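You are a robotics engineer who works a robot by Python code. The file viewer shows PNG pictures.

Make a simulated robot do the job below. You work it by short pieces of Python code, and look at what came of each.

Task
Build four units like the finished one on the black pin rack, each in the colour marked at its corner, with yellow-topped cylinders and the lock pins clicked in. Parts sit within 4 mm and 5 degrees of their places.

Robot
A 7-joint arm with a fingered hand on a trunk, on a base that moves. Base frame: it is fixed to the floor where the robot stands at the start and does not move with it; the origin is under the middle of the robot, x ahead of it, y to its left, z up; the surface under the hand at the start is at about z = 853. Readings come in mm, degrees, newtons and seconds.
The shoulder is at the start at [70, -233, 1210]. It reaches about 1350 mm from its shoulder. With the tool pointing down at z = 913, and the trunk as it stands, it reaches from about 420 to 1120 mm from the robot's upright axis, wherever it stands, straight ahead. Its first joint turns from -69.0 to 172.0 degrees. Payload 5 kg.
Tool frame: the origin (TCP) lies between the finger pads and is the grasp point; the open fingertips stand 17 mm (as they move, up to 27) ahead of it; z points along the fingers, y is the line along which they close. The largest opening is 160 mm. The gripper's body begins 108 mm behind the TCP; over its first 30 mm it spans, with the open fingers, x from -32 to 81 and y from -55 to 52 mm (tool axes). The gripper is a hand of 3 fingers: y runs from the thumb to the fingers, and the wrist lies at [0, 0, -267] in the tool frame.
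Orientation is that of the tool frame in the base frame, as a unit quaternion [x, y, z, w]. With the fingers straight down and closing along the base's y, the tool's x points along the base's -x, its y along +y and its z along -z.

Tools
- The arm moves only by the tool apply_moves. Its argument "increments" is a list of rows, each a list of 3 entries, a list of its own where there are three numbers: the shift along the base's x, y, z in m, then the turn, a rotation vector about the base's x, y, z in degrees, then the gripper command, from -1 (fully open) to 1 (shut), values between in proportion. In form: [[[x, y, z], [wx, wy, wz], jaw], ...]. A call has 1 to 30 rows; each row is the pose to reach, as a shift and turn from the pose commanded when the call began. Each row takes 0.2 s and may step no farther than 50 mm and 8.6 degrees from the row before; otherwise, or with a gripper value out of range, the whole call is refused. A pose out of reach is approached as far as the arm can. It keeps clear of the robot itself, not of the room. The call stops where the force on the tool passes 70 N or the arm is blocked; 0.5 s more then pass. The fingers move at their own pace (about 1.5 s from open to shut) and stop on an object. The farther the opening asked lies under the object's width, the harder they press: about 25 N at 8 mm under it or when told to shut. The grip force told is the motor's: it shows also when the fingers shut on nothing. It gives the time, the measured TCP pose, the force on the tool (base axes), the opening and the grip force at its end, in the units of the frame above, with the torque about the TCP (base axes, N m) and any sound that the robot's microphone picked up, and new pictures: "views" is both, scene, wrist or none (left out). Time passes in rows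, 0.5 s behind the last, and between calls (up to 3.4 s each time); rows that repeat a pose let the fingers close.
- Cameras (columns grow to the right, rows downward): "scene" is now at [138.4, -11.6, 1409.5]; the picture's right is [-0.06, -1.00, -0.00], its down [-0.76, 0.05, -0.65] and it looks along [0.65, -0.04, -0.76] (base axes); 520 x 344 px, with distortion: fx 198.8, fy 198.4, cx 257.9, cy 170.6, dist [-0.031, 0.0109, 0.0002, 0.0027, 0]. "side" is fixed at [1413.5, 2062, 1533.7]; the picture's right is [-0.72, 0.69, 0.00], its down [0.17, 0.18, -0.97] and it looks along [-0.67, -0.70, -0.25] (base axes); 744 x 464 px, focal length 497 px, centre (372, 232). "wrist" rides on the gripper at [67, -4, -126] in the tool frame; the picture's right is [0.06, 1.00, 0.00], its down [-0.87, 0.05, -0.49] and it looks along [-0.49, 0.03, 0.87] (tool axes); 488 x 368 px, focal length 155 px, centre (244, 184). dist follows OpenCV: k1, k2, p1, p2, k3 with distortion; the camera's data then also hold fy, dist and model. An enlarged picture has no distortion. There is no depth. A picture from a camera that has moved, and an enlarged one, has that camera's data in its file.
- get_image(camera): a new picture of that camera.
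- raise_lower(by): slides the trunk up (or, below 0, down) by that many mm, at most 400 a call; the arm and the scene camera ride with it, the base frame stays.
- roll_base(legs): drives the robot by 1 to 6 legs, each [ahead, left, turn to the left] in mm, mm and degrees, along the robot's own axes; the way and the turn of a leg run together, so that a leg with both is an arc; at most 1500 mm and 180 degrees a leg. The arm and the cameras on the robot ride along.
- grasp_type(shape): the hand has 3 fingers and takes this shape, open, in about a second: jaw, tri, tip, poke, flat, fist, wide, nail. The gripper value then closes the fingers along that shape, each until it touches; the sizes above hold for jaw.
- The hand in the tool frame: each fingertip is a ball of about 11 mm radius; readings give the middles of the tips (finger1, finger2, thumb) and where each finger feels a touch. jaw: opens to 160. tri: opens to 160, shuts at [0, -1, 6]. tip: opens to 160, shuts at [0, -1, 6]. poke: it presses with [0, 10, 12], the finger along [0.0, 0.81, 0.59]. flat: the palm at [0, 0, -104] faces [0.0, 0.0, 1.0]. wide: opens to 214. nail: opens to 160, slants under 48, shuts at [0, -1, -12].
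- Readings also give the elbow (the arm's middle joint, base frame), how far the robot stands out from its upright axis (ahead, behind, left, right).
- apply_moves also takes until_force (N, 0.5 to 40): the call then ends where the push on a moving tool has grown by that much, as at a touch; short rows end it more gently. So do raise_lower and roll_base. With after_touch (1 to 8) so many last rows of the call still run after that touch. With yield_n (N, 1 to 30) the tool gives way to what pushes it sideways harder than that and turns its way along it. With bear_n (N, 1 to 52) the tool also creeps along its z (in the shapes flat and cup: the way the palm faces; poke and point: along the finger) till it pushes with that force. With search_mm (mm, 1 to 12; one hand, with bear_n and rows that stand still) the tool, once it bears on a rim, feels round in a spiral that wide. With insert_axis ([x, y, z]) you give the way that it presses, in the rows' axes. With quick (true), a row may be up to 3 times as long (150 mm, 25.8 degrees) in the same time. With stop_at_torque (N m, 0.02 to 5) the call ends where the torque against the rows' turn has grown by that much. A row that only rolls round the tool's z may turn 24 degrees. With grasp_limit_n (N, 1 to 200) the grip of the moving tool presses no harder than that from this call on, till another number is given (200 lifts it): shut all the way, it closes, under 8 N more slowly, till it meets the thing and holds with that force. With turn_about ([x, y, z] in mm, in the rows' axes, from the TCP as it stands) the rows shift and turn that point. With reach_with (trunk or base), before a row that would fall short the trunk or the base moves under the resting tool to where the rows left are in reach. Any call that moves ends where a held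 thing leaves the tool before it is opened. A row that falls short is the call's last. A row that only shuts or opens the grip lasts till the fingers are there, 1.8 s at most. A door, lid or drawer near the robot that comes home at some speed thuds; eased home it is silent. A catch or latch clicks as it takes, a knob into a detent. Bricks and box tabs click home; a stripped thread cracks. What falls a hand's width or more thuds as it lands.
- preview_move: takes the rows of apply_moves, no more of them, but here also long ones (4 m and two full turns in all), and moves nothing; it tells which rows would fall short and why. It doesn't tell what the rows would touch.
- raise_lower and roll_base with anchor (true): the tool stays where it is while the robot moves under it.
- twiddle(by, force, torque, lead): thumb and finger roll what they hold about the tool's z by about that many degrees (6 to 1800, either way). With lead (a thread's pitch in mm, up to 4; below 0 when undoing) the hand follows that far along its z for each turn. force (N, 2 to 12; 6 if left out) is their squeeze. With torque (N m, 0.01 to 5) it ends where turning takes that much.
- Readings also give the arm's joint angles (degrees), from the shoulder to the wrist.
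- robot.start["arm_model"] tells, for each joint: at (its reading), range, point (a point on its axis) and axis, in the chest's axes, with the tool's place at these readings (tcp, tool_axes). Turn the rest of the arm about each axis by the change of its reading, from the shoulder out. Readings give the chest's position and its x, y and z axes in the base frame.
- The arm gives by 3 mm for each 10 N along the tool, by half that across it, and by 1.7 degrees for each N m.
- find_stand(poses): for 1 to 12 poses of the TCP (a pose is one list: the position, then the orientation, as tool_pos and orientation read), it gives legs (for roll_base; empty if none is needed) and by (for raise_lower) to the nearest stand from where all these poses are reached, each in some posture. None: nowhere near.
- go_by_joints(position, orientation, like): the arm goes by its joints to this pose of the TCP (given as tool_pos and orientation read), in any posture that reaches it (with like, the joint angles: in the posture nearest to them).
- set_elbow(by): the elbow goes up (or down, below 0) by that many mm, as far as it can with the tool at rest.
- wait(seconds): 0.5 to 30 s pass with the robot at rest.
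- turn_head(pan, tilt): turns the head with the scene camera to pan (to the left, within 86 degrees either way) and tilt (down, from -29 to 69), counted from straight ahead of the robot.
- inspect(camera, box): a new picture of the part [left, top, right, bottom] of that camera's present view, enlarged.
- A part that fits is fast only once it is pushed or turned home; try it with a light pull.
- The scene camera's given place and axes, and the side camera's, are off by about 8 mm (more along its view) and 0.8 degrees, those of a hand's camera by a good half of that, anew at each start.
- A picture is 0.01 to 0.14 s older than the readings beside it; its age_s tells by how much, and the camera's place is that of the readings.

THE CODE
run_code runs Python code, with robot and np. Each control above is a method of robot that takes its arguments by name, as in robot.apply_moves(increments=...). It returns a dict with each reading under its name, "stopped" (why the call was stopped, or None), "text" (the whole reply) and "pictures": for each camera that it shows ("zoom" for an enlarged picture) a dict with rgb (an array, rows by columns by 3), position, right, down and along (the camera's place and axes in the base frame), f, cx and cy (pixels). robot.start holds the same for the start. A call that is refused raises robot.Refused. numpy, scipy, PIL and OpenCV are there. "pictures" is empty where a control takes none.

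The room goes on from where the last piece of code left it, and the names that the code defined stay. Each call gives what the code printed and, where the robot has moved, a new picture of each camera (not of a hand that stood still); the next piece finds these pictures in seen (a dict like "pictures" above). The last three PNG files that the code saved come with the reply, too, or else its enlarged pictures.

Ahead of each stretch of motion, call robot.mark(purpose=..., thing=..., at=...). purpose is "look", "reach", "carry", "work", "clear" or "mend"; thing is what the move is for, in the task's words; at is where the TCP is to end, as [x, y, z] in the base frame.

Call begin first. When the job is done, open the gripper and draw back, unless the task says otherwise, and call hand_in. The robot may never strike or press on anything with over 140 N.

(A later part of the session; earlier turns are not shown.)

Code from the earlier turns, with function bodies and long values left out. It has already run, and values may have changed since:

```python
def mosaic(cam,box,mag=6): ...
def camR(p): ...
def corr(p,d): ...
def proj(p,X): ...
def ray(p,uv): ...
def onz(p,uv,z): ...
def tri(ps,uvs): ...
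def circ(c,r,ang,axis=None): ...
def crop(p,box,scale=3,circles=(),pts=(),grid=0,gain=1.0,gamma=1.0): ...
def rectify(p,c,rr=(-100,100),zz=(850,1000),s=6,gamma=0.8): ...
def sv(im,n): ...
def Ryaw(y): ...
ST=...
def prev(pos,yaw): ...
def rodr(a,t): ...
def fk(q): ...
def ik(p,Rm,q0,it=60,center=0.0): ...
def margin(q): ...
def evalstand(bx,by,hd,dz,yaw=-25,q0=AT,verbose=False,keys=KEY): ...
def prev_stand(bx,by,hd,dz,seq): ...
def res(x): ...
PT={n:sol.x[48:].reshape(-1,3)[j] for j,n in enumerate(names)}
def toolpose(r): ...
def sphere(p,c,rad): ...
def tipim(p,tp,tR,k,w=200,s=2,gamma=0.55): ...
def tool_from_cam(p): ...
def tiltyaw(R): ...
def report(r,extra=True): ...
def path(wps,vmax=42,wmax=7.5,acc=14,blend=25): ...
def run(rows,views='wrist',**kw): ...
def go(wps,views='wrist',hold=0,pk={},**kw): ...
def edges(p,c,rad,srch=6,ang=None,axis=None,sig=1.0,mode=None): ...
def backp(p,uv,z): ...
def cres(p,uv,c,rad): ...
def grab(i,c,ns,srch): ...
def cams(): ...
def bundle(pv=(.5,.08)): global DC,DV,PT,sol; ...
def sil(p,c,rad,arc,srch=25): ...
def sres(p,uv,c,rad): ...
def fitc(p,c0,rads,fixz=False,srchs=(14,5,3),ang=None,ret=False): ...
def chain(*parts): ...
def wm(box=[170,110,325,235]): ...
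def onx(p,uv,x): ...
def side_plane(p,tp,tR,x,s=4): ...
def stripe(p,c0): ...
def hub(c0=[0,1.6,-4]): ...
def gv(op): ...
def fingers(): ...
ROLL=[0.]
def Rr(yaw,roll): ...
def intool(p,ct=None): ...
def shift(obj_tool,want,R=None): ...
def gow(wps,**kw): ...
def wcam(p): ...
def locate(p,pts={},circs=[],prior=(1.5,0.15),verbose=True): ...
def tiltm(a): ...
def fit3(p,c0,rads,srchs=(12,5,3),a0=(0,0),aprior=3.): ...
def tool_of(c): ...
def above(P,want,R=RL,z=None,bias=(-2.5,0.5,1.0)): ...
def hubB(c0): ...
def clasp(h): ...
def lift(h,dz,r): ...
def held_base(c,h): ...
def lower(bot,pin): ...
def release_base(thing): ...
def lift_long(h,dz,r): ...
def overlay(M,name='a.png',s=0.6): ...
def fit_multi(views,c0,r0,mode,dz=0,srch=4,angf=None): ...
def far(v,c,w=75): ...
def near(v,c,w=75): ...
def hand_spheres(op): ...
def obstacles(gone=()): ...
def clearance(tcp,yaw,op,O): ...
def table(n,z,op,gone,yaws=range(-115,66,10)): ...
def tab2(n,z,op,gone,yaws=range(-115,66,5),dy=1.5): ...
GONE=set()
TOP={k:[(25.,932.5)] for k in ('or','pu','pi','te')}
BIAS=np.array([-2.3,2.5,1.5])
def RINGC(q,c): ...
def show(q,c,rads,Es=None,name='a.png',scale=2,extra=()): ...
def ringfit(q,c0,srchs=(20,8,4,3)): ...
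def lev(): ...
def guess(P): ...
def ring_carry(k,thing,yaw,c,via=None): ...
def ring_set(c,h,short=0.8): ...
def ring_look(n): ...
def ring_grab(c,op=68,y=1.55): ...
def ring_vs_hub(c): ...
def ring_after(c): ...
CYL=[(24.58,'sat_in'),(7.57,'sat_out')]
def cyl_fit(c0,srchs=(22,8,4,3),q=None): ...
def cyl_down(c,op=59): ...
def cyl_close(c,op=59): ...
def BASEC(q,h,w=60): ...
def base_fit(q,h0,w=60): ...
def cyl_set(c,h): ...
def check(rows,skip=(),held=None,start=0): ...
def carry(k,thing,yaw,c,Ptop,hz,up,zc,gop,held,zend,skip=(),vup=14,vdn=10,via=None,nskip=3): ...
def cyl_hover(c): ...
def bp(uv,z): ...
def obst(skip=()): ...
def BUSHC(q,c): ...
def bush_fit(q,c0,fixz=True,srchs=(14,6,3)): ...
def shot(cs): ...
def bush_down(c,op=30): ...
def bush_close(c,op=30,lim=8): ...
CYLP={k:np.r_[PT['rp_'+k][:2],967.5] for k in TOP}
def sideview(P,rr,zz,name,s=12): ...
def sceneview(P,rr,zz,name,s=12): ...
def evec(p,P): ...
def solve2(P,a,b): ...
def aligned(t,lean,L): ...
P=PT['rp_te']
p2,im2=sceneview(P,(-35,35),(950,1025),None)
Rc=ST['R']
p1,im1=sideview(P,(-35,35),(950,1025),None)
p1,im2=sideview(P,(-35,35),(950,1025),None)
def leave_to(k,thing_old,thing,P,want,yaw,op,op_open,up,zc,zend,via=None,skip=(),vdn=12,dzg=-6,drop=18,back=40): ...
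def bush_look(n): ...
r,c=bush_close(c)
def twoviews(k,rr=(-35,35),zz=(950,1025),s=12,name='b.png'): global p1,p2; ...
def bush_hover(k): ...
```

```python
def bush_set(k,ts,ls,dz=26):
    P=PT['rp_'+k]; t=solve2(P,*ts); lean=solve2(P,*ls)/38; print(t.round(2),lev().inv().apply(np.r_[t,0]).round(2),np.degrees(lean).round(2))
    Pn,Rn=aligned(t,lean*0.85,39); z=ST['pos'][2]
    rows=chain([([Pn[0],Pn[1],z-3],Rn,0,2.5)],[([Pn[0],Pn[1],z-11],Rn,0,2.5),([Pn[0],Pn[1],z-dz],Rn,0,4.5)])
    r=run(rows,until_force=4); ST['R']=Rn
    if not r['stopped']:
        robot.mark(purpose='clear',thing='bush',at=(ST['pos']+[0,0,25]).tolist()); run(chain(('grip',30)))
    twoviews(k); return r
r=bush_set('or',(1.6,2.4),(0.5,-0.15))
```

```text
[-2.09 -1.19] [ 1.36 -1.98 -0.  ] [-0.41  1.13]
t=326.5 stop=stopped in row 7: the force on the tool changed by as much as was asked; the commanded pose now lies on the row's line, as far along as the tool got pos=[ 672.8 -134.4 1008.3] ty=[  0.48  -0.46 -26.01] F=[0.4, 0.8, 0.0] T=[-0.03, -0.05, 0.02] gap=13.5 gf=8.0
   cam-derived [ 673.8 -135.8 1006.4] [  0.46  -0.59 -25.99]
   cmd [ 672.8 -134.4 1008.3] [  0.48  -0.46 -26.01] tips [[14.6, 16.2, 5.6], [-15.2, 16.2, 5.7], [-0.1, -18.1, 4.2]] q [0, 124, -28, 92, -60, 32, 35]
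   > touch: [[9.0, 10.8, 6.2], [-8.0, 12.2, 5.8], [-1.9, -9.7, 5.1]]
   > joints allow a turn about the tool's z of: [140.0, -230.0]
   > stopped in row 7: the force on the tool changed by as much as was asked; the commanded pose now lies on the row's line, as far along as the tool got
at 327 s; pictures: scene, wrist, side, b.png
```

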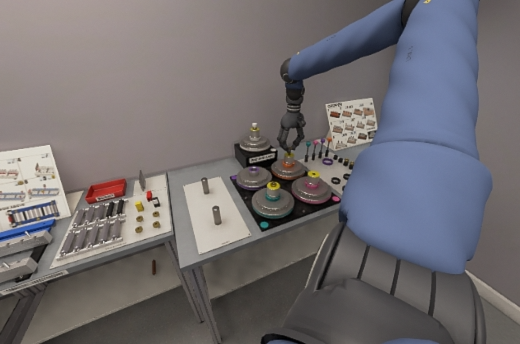

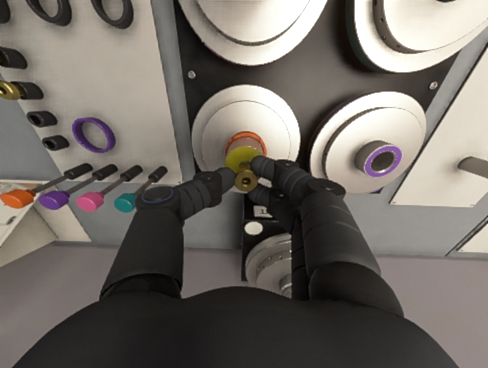

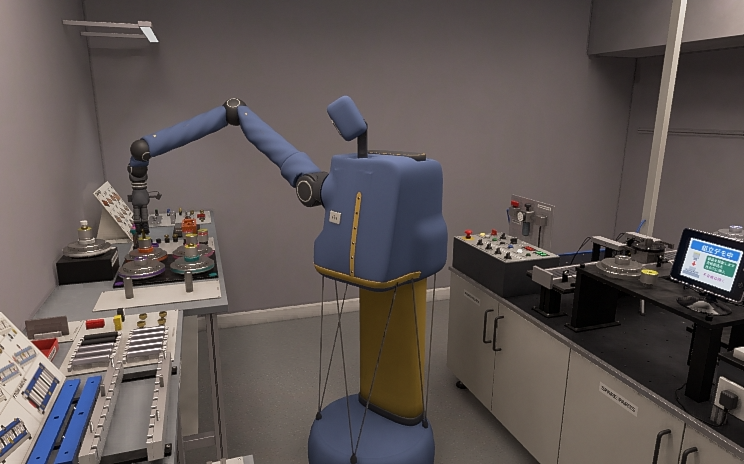

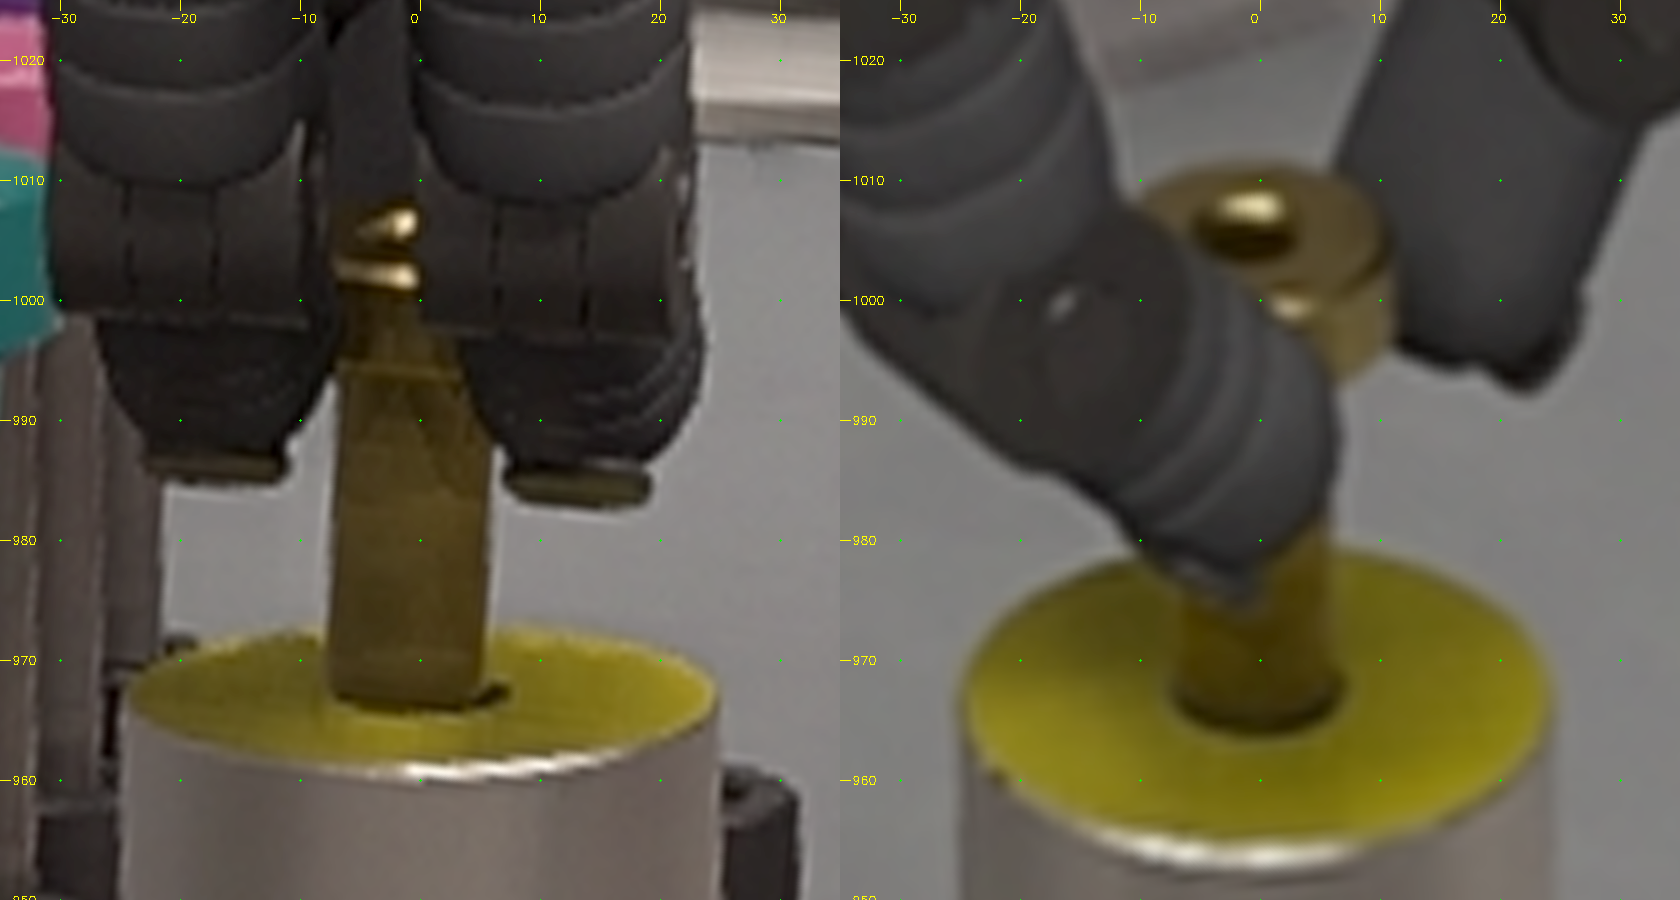

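```python
P=PT['rp_or']; t=solve2(P,-1.35,-0.25); lean=solve2(P,-0.8,0.3)/38; print(t,np.degrees(lean))
ST['R']=Rn=ST['R']
Pn,Rn=aligned(t,lean*0.5,39); z=ST['pos'][2]
rows=chain([([Pn[0],Pn[1],z+0.3],Rn,0,2.5)],[([Pn[0],Pn[1],z-4],Rn,0,2),([Pn[0],Pn[1],z-18.5],Rn,0,4.5)])
r=run(rows,until_force=4); ST['R']=Rn
if not r['stopped']:
    robot.mark(purpose='clear',thing='bush',at=(ST['pos']+[0,0,25]).tolist()); run(chain(('grip',30)))
twoviews('or')
```

```text
[ 1.01601975 -1.21375744] [ 0.62421477 -1.92750127]
t=328.8 stop=None pos=[ 673.1 -133.3  988.8] ty=[ -0.07   0.72 -26.01] F=[0.3, -0.6, -0.2] T=[-0.05, 0.01, 0.0] gap=12.7 gf=5.6
   cam-derived [ 673.3 -134.6  989.4] [  0.08   0.68 -26.03]
   cmd [ 672.  -133.8  989.8] [  0.39   0.72 -26.  ] tips [[14.6, 14.9, 6.6], [-15.4, 17.0, 5.8], [0.5, -18.6, 4.9]] q [-1, 123, -28, 92, -60, 32, 35]
   > touch: [[8.8, 8.4, 5.1], [-8.5, 11.3, 6.3], [-2.3, -8.3, 4.6]]
   > joints allow a turn about the tool's z of: [140.0, -230.0]
t=330.1 stop=None pos=[ 673.1 -133.   989.2] ty=[ -0.07   0.72 -26.01] F=[0.3, -0.4, -0.3] T=[0.03, -0.01, 0.01] gap=29.2 gf=0.0
   cam-derived [ 673.4 -134.3  989.7] [  0.09   0.69 -26.03]
   cmd [ 672.  -133.8  989.8] [  0.39   0.72 -26.  ] tips [[15.1, 24.3, 6.1], [-15.1, 26.3, 8.1], [-0.2, -27.0, 4.7]] q [-1, 123, -28, 92, -60, 32, 35]
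   > mean force: [-0.05, -0.28, 0.03]
   > joints allow a turn about the tool's z of: [140.0, -230.0]
at 330 s; pictures: scene, wrist, side, b.png
```

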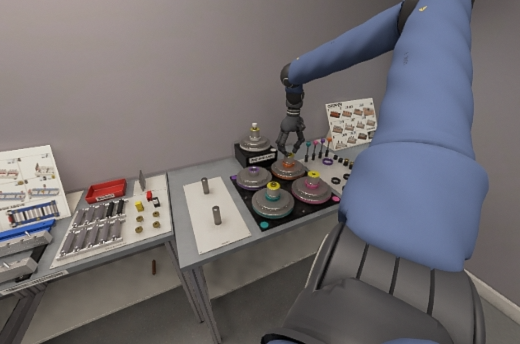

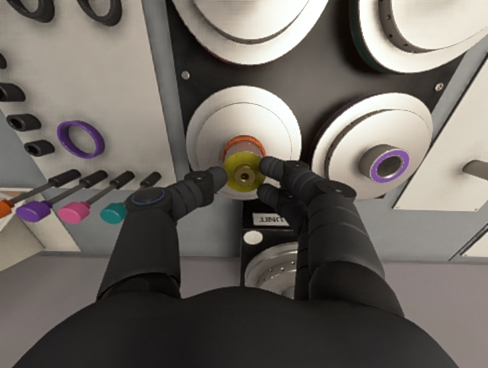

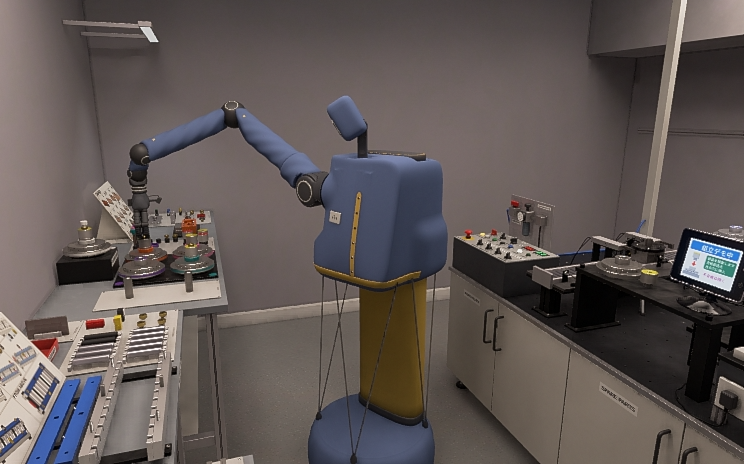

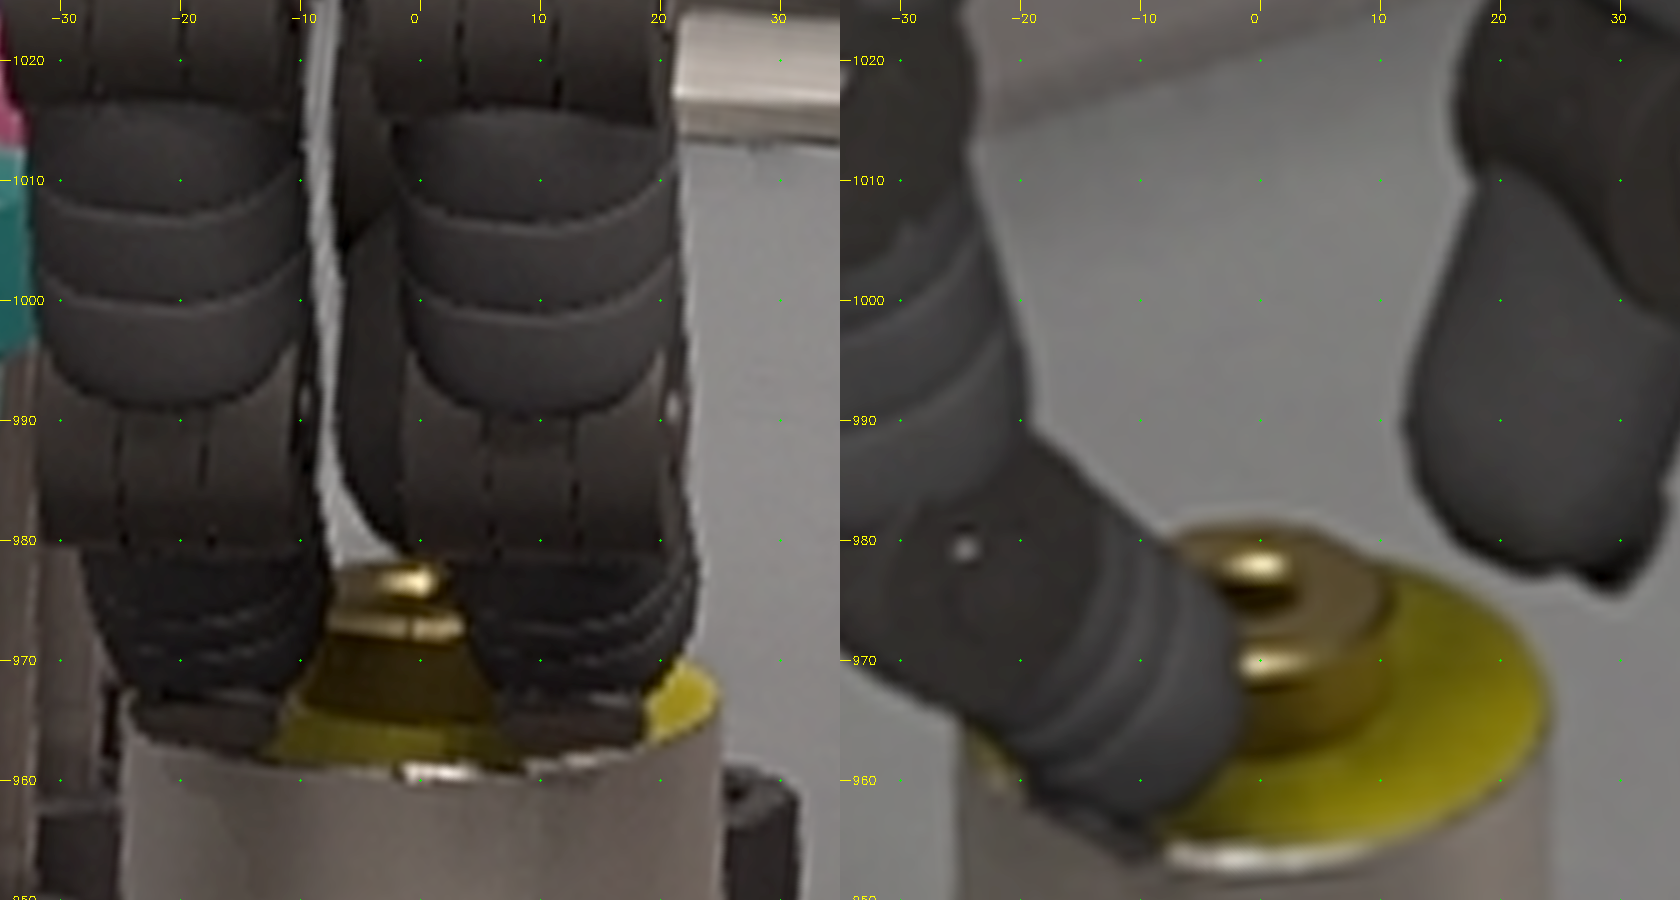

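```python
TOP['or'].append((12,975.6))
if leave_to('or','bush','bush',PT['B3'],[0,2.4,28],-26,30,30,25,1020,985,dzg=2): c=bush_look('B3')
```

```text
rows 18 clear (np.float64(16.0), 'B3', 15, 'hand')
rows 18 clear (np.float64(16.0), 'B3', 15, 'hand')
t=333.6 stop=None pos=[ 465.9 -414.9  920.4] ty=[ -0.07   0.72 -26.01] F=[0.2, -0.2, -0.7] T=[-0.04, -0.02, -0.02] gap=29.3 gf=0.1
   cam-derived [ 467.8 -414.8  920.5] [  0.05   0.62 -26.03]
   cmd [ 467.5 -414.   921.3] [  0.35   0.72 -26.  ] tips [[15.4, 26.2, 6.3], [-15.1, 26.3, 8.1], [-0.2, -27.0, 4.7]] q [5, 116, -58, 63, -51, 45, 7]
   > mean force: [-0.18, -0.22, -0.42]
   > joints allow a turn about the tool's z of: [180.0, -270.0]
bush [-3.42  4.76 28.  ] (np.float64(0.75), [48, 31])
bush [-2.56  4.67 26.05] (np.float64(0.25), [48, 31])
at 334 s; pictures: scene, wrist, side, a.png
```

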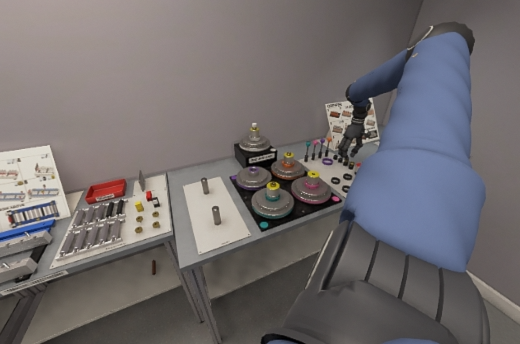

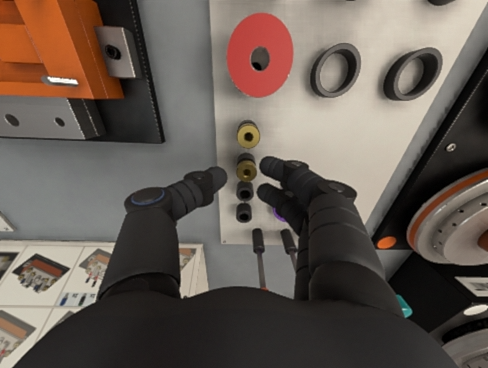

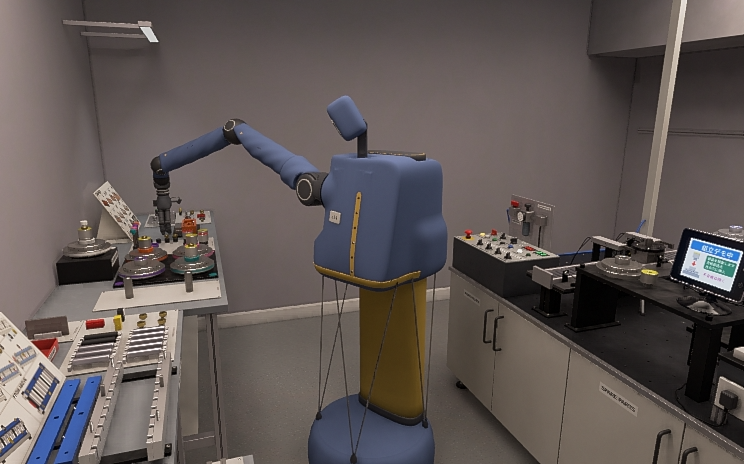

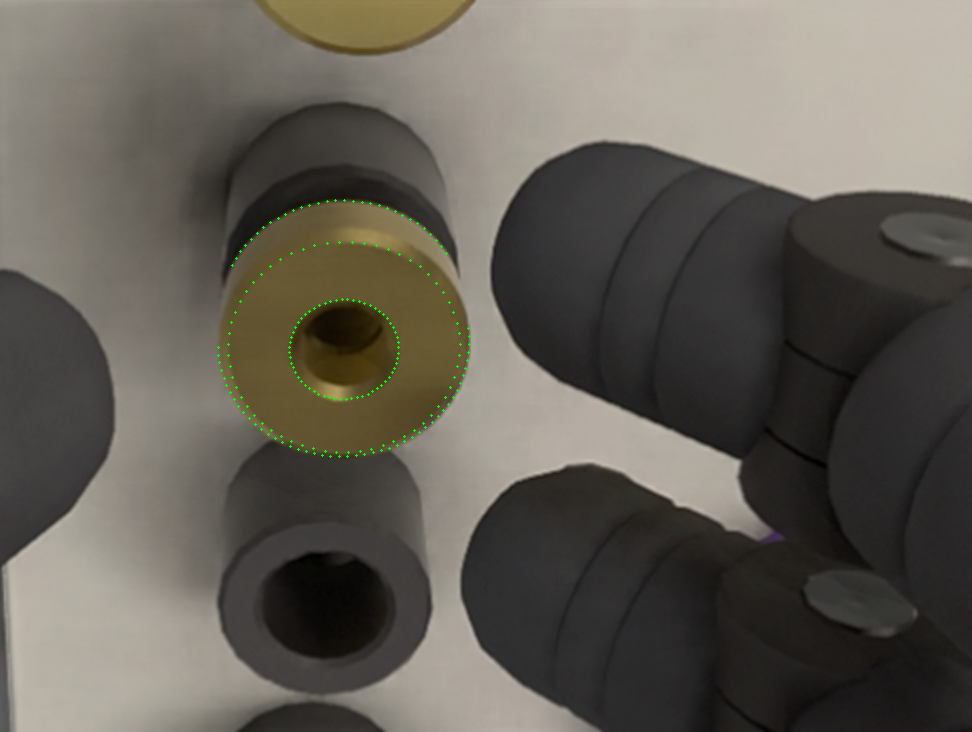

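```python
c=bush_down(c+[0.7,-0.6,0.5])
r,c=bush_close(c)
if 10<r['finger_gap']<16:
    GONE.add('B3')
    if carry('pi','bush',-26,c,CYLP['pi'],46,80,1026,0,(12,39,13),990.,skip=('B3',),vup=12,vdn=7): q,h=bush_hover('pi')
```

```text
t=334.9 stop=None pos=[ 468.9 -412.9  895.7] ty=[ -0.07   0.72 -26.01] F=[-0.1, -0.2, -0.1] T=[-0.01, -0.02, 0.0] gap=29.3 gf=0.1
   cam-derived [ 472.3 -412.6  896.8] [  0.08   0.66 -26.1 ]
   cmd [ 470.  -413.4  896.9] [  0.35   0.72 -26.  ] tips [[15.4, 26.2, 6.3], [-15.1, 26.3, 8.1], [-0.2, -27.0, 4.7]] q [5, 114, -58, 63, -51, 44, 8]
   > joints allow a turn about the tool's z of: [180.0, -270.0]
bush [0.08 1.37 2.2 ] (np.float64(0.25), [45, 31])
bush [0.27 1.38 1.79] (np.float64(0.26), [43, 31])
t=336.7 stop=None pos=[ 469.4 -414.4  894.6] ty=[ -0.07   0.72 -26.01] F=[-0.5, 0.2, 0.1] T=[-0.02, 0.04, 0.04] gap=14.1 gf=5.6
   cam-derived [ 471.3 -414.1  895.8] [  0.06   0.62 -25.99]
   cmd [ 469.3 -414.2  897.1] [  0.35   0.72 -26.  ] tips [[15.4, 17.0, 6.8], [-15.1, 17.0, 6.5], [-0.4, -19.0, 4.9]] q [5, 114, -58, 63, -51, 44, 8]
   > touch: [[9.4, 10.5, 5.7], [-8.0, 11.8, 6.2], [-1.7, -8.6, 4.7]]
   > joints allow a turn about the tool's z of: [180.0, -270.0]
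bush [-0.19  2.94  2.  ] (np.float64(0.28), [43, 23])
bush [-0.33  2.93  2.26] (np.float64(0.27), [43, 23])
rows 20 clear (np.float64(7.0), 'u_pi', 17, 'part')
t=341.7 stop=None pos=[ 493.2  -53.8 1012.9] ty=[ -0.07   0.72 -26.01] F=[-0.4, -0.6, -0.9] T=[-0.04, 0.02, 0.0] gap=14.0 gf=5.2
   cam-derived [ 494.9  -52.9 1013.6] [  0.15   0.73 -26.01]
   cmd [ 494.   -54.1 1015. ] [  0.35   0.72 -26.  ] tips [[15.4, 17.0, 6.8], [-14.5, 16.0, 7.2], [-1.7, -17.7, 4.7]] q [25, 133, -48, 117, -58, 28, 40]
   > mean force: [-0.14, -0.03, -0.43]
   > touch: [[8.6, 11.6, 5.1], [-7.9, 12.2, 5.1], [-0.8, -8.9, 5.3]]
   > joints allow a turn about the tool's z of: [130.0, -220.0]
cyl [-1.76  3.46 44.84] (np.float64(0.19), [27])
at 342 s; pictures: scene, wrist, side, a.png, b.png
```

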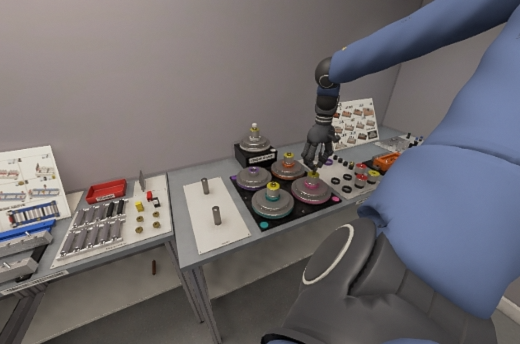

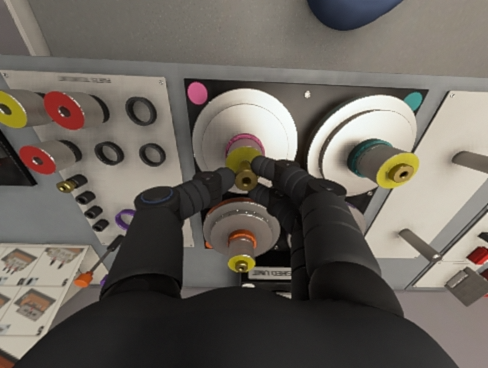

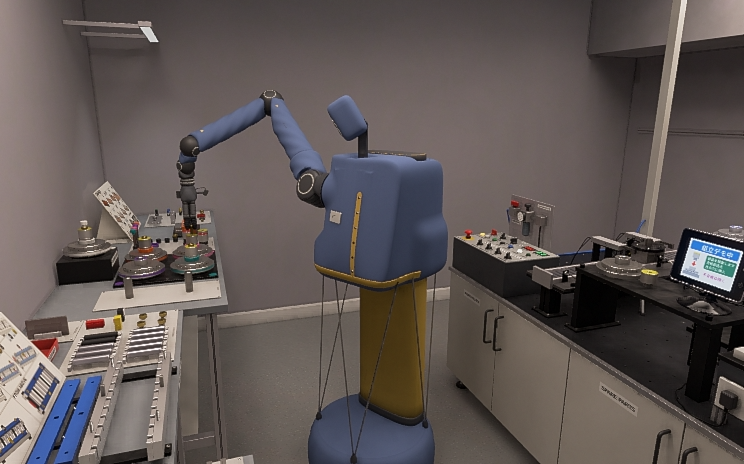

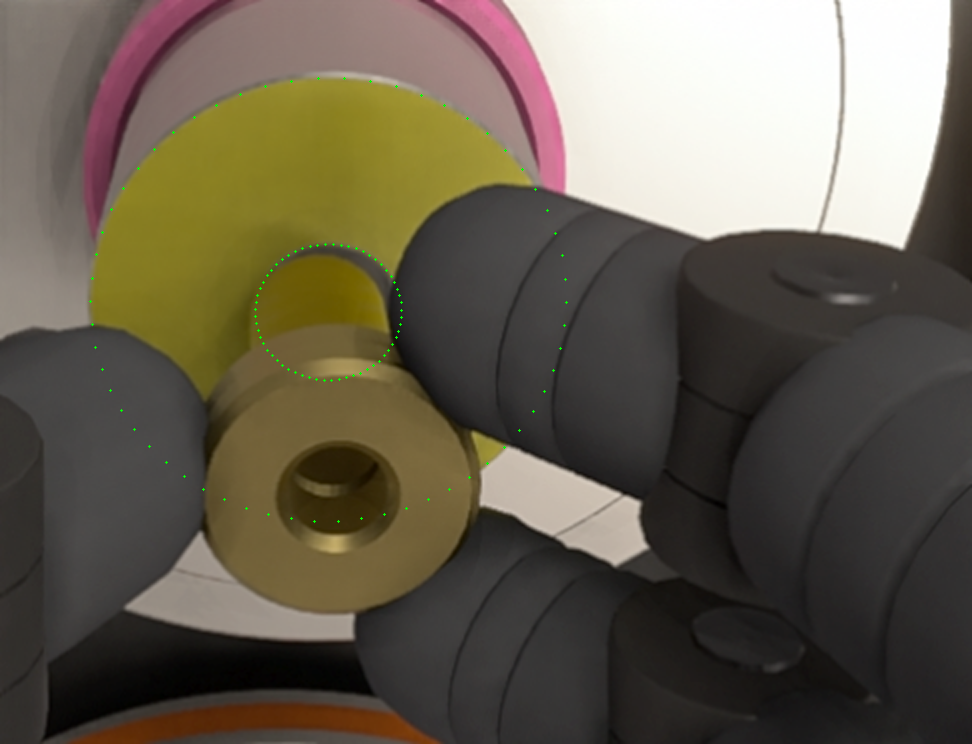

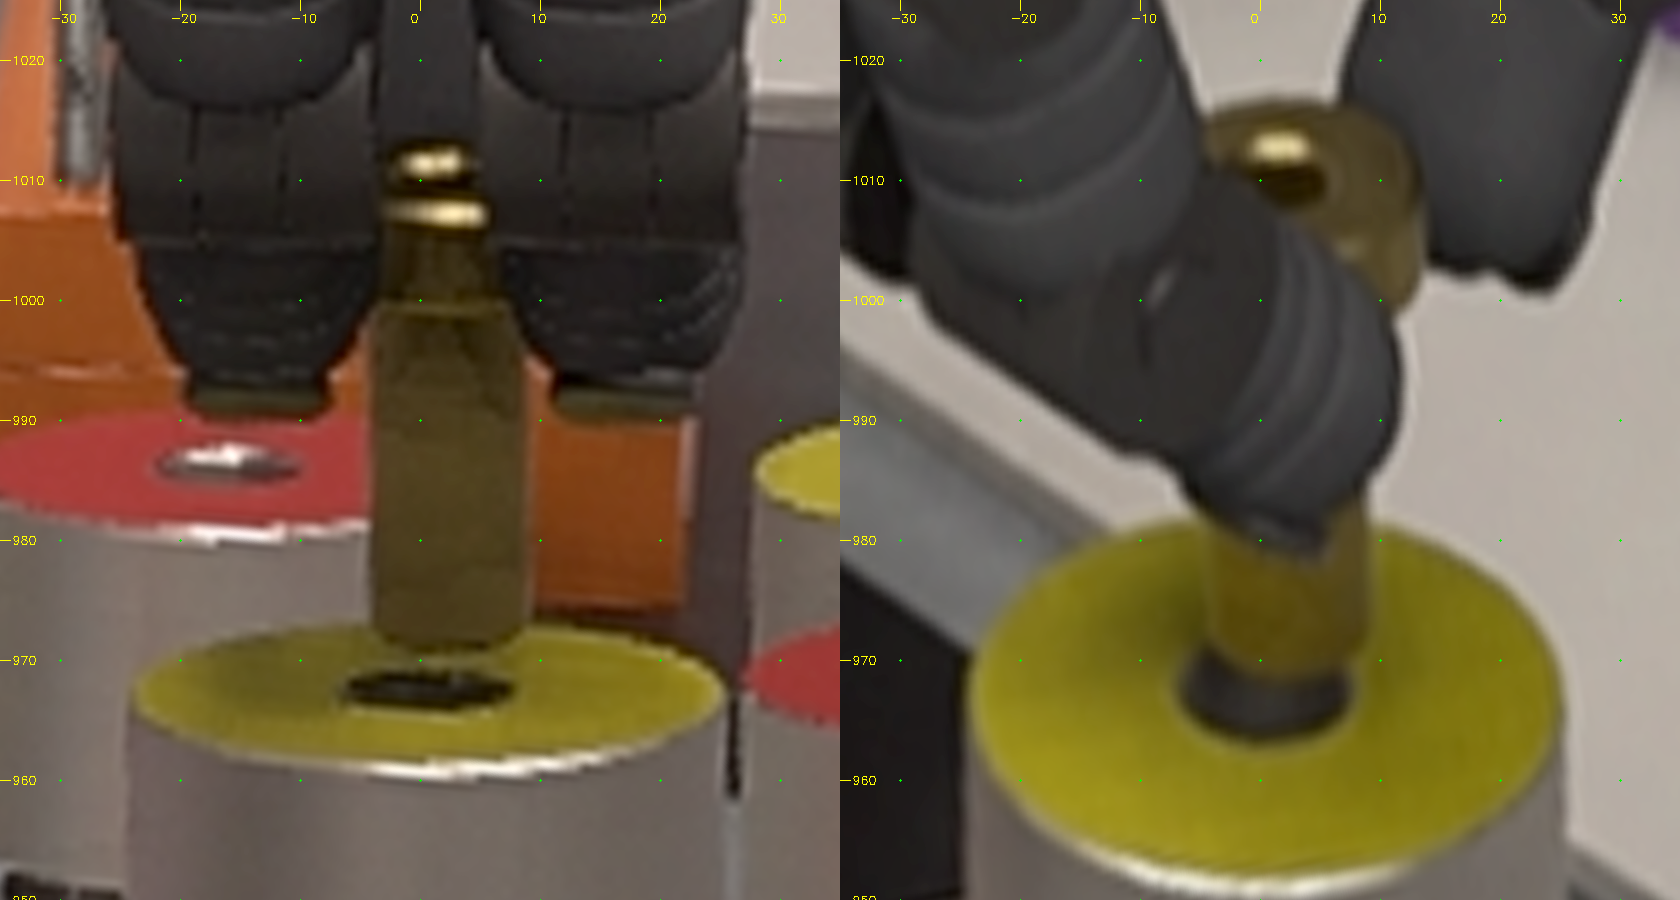

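```python
def pre_align(k,ts,ls,dz,L=39,Ln=38,gain=0.85,tg=1.0,op=0):
    P=PT['rp_'+k]; t=solve2(P,*ts)*tg; lean=solve2(P,*ls)/Ln; print(t.round(2),np.degrees(lean).round(2))
    Pn,Rn=aligned(t,lean*gain,L); z=ST['pos'][2]
    return run(chain([([Pn[0],Pn[1],z-dz],Rn,op,3)]))
pre_align('pi',(1.7,1.95),(0.3,0.6),2.5,tg=0.85,gain=0.5)
twoviews('pi')
```

```text
[-1.69 -0.26] [-0.74 -0.57]
t=342.2 stop=None pos=[ 495.2  -54.3 1011. ] ty=[  0.34   0.98 -26.13] F=[0.0, 0.6, -0.3] T=[0.0, -0.02, 0.01] gap=14.0 gf=5.8
   cam-derived [ 497.   -53.7 1010.5] [  0.38   1.02 -26.02]
   cmd [ 495.5  -54.1 1012.5] [  0.72   1.01 -26.  ] tips [[15.4, 17.0, 6.8], [-14.5, 16.0, 7.2], [-1.7, -17.7, 4.7]] q [25, 133, -49, 117, -58, 28, 40]
   > touch: [[9.4, 11.4, 6.3], [-7.9, 12.0, 6.0], [-0.6, -9.5, 4.9]]
   > joints allow a turn about the tool's z of: [130.0, -220.0]
at 342 s; pictures: scene, wrist, side, b.png
```

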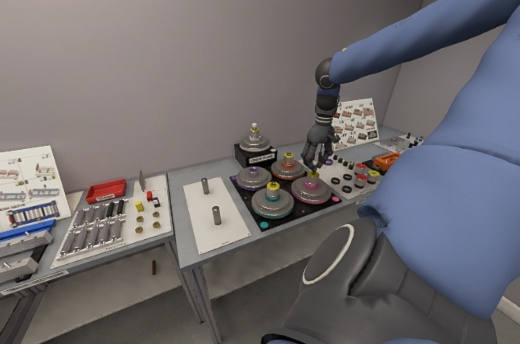

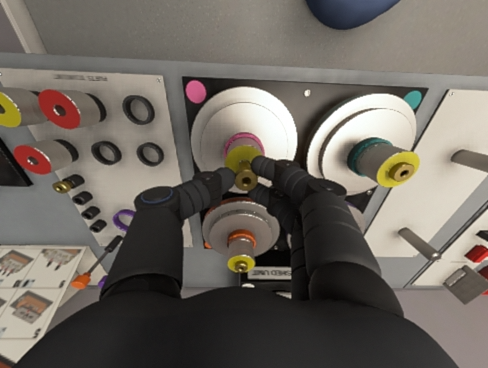

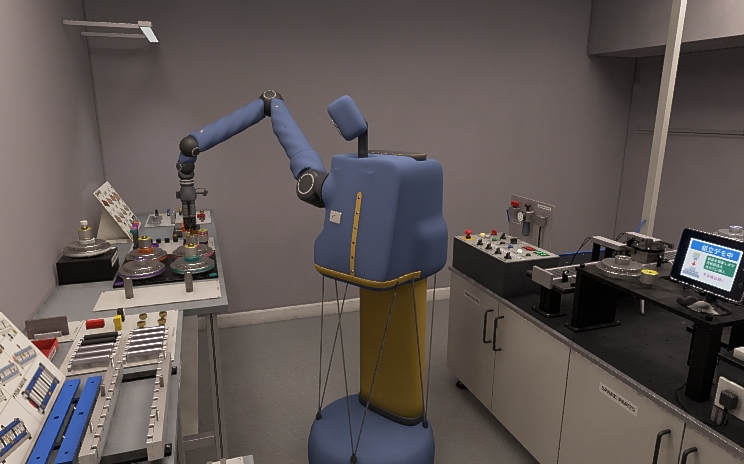

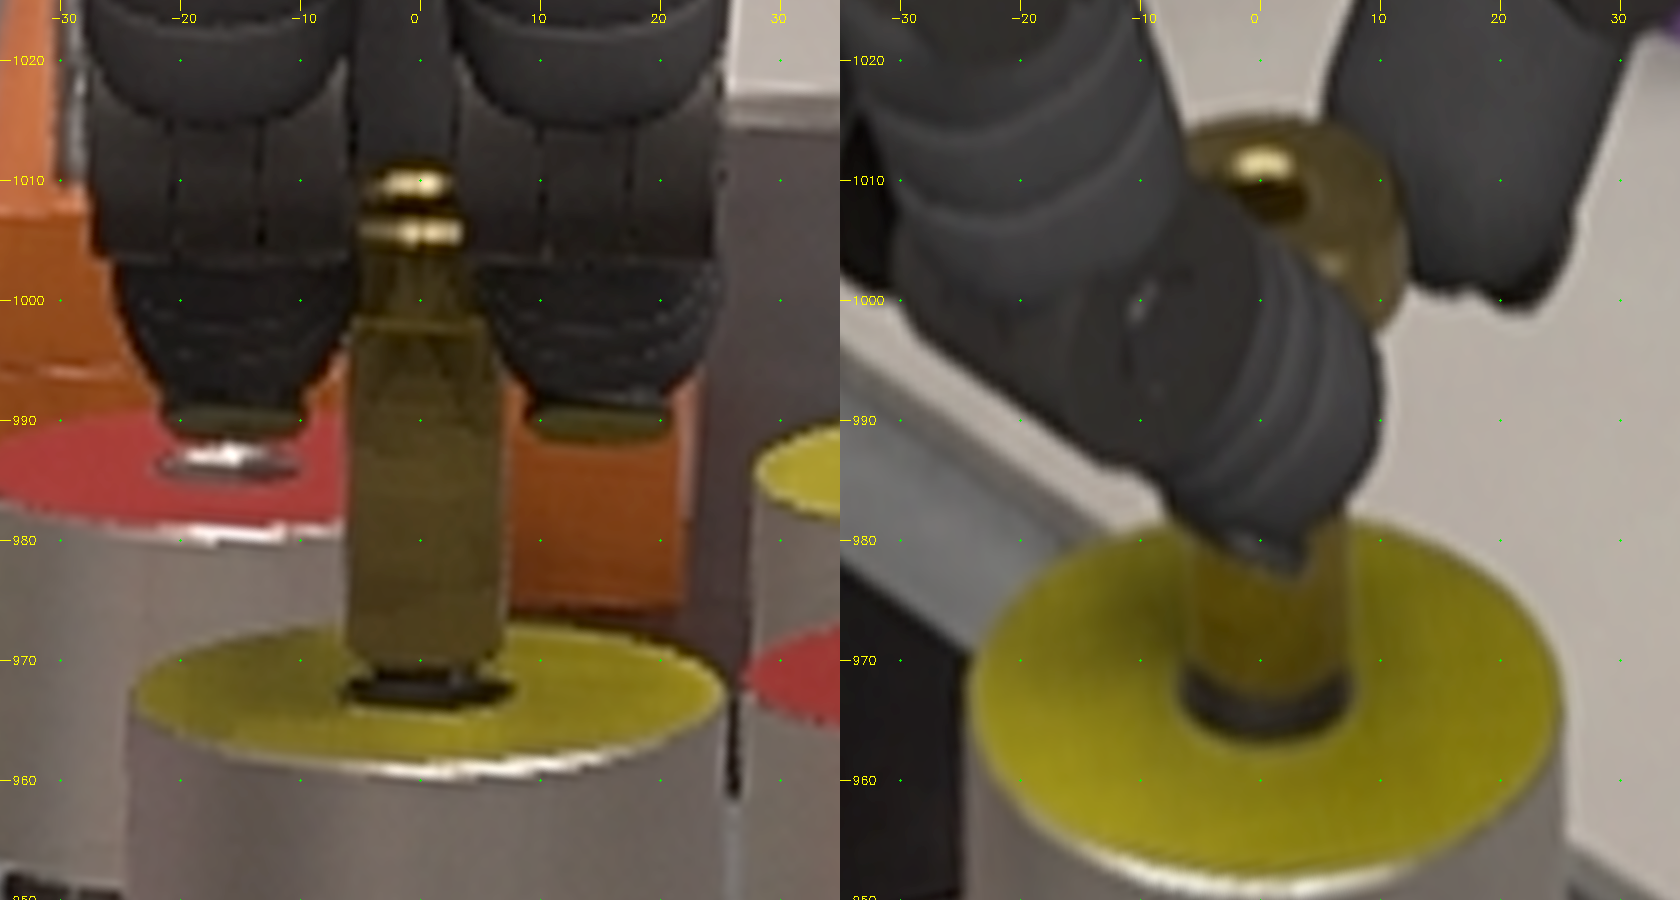

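```python
def bush_in(k,ts,dz):
    t=solve2(PT['rp_'+k],*ts); P=ST['pos']-np.r_[t,0]; Rc=ST['R']; z=P[2]
    r=run(chain([([P[0],P[1],z-6],Rc,0,2.5),([P[0],P[1],z-dz],Rc,0,4.5)]),until_force=4); ST['R']=Rc
    if not r['stopped']:
        robot.mark(purpose='clear',thing='bush',at=(ST['pos']+[0,0,25]).tolist()); run(chain(('grip',30)))
    twoviews(k); return r
r=bush_in('pi',(-0.15,0.15),23)
g=tuple(GONE); Y=range(-125,66,5)
tab2('P_te',970,32,g,Y,dy=2.4); tab2('P_pi',970,32,g+('P_te',),Y,dy=2.4); tab2('P_or',970,32,g+('P_te','P_pi'),Y,dy=2.4); tab2('P_or',970,32,g+('P_te',),Y,dy=2.4); tab2('P_pu',970,32,g+('P_te','P_pi','P_or'),Y,dy=2.4)
```

```text
t=344.1 stop=None pos=[494.2 -55.1 988.7] ty=[  0.46   0.95 -26.13] F=[1.0, 0.2, -0.2] T=[-0.01, -0.04, -0.02] gap=13.1 gf=5.8
   cam-derived [496.9 -54.4 987.9] [  0.43   0.98 -25.99]
   cmd [495.5 -53.7 989.5] [  0.72   1.01 -26.  ] tips [[15.4, 17.0, 6.8], [-14.8, 16.3, 5.7], [-0.1, -19.4, 4.8]] q [26, 132, -50, 117, -57, 26, 40]
   > touch: [[8.6, 9.9, 6.0], [-7.7, 12.2, 6.1], [-1.7, -9.7, 5.6]]
   > joints allow a turn about the tool's z of: [130.0, -220.0]
t=345.3 stop=None pos=[494.1 -55.4 988.5] ty=[  0.34   0.98 -26.13] F=[0.2, -0.4, 0.9] T=[-0.01, 0.01, -0.01] gap=28.9 gf=0.1
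   cam-derived [496.9 -54.7 987.8] [  0.41   0.95 -25.99]
   cmd [495.5 -53.7 989.5] [  0.72   1.01 -26.  ] tips [[15.0, 26.0, 6.1], [-15.8, 26.5, 7.1], [0.5, -27.0, 5.2]] q [26, 132, -50, 117, -57, 26, 40]
   > mean force: [0.13, 0.18, -0.12]
   > joints allow a turn about the tool's z of: [130.0, -220.0]
P_te ('B1', 'B2', 'Y2', 'R_pi', 'R_te', 'B3', 'Y3', 'Y1', 'R_or') -125:14(P_pi) -120:17(P_pi) -115:19(P_pi) -110:22(P_pi) -105:24(P_pi) -100:27(P_pi) -95:25(P_pi) -90:22(P_pi) -85:19(P_pi) -80:16(P_pi) -75:13(P_pi) -70:10(P_pi) -65:7(P_pi) -60:4(P_pi) -55:1(P_pi) -50:-2(P_pi) 0:-2(P_pi) 5:1(P_pi) 10:3(P_pi) 15:6(P_pi) 20:10(P_pi) 25:13(P_pi) 30:16(P_pi) 35:19(P_pi) 40:21(P_pi) 45:24(P_pi) 50:27(P_pi) 55:25(P_pi) 60:22(P_pi) 65:20(P_pi)
P_pi ('B1', 'B2', 'Y2', 'R_pi', 'R_te', 'B3', 'Y3', 'Y1', 'R_or', 'P_te') -125:14(P_pu) -120:17(P_pu) -115:19(P_pu) -110:22(P_pu) -105:24(P_pu) -100:27(P_pu) -95:24(P_pu) -90:21(P_pu) -85:18(P_pu) -80:16(P_pu) -75:12(P_pu) -70:9(P_pu) -65:6(P_pu) -60:3(P_pu) -55:0(P_pu) -50:-2(P_pu) 0:-2(P_pu) 5:1(P_pu) 10:3(P_pu) 15:6(P_pu) 20:9(P_pu) 25:13(P_pu) 30:16(P_pu) 35:19(P_pu) 40:21(P_pu) 45:24(P_pu) 50:27(P_pu) 55:24(P_pu) 60:22(P_pu) 65:19(P_pu)
P_or ('B1', 'B2', 'Y2', 'R_pi', 'R_te', 'B3', 'Y3', 'Y1', 'R_or', 'P_te', 'P_pi') -125:24(P_pu) -120:22(P_pu) -115:19(P_pu) -110:17(P_pu) -105:14(P_pu) -100:12(P_pu) -95:9(P_pu) -90:7(P_pu) -85:4(P_pu) -80:2(P_pu) -75:-1(P_pu) 25:-1(P_pu) 30:2(P_pu) 35:5(P_pu) 40:7(P_pu) 45:10(P_pu) 50:12(P_pu) 55:15(P_pu) 60:17(P_pu) 65:20(P_pu)
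P_or ('B1', 'B2', 'Y2', 'R_pi', 'R_te', 'B3', 'Y3', 'Y1', 'R_or', 'P_te') -125:24(P_pu) -120:22(P_pu) -115:19(P_pu) -110:17(P_pu) -105:14(P_pu) -100:12(P_pu) -95:9(P_pu) -90:7(P_pu) -85:4(P_pu) -80:2(P_pu) -75:-1(P_pu) 25:-1(P_pu) 30:2(P_pu) 35:5(P_pu) 40:7(P_pu) 45:10(P_pu) 50:12(P_pu) 55:15(P_pu) 60:17(P_pu) 65:20(P_pu)
P_pu ('B1', 'B2', 'Y2', 'R_pi', 'R_te', 'B3', 'Y3', 'Y1', 'R_or', 'P_te', 'P_pi', 'P_or') -125:61(P_or) -120:62(P_or) -115:64(P_pi) -110:62(P_pi) -105:61(P_pi) -100:60(P_pi) -95:59(P_pi) -90:58(P_pi) -85:57(P_pi) -80:56(P_pi) -75:56(P_pi) -70:56(P_pi) -65:55(P_pi) -60:55(P_pi) -55:55(P_pi) -50:55(P_pi) -45:55(P_pi) -40:55(P_pi) -35:56(P_pi) -30:56(P_pi) -25:57(P_or) -20:56(P_pi) -15:56(P_pi) -10:55(P_pi) -5:55(P_pi) 0:55(P_pi) 5:55(P_pi) 10:55(P_pi) 15:55(P_pi) 20:56(P_pi) 25:56(P_pi) 30:57(P_pi) 35:57(P_pi) 40:58(P_pi) 45:59(P_pi) 50:60(P_pi) 55:61(P_pi) 60:62(P_pi) 65:64(P_or)
at 345 s; pictures: scene, wrist, side, b.png
```

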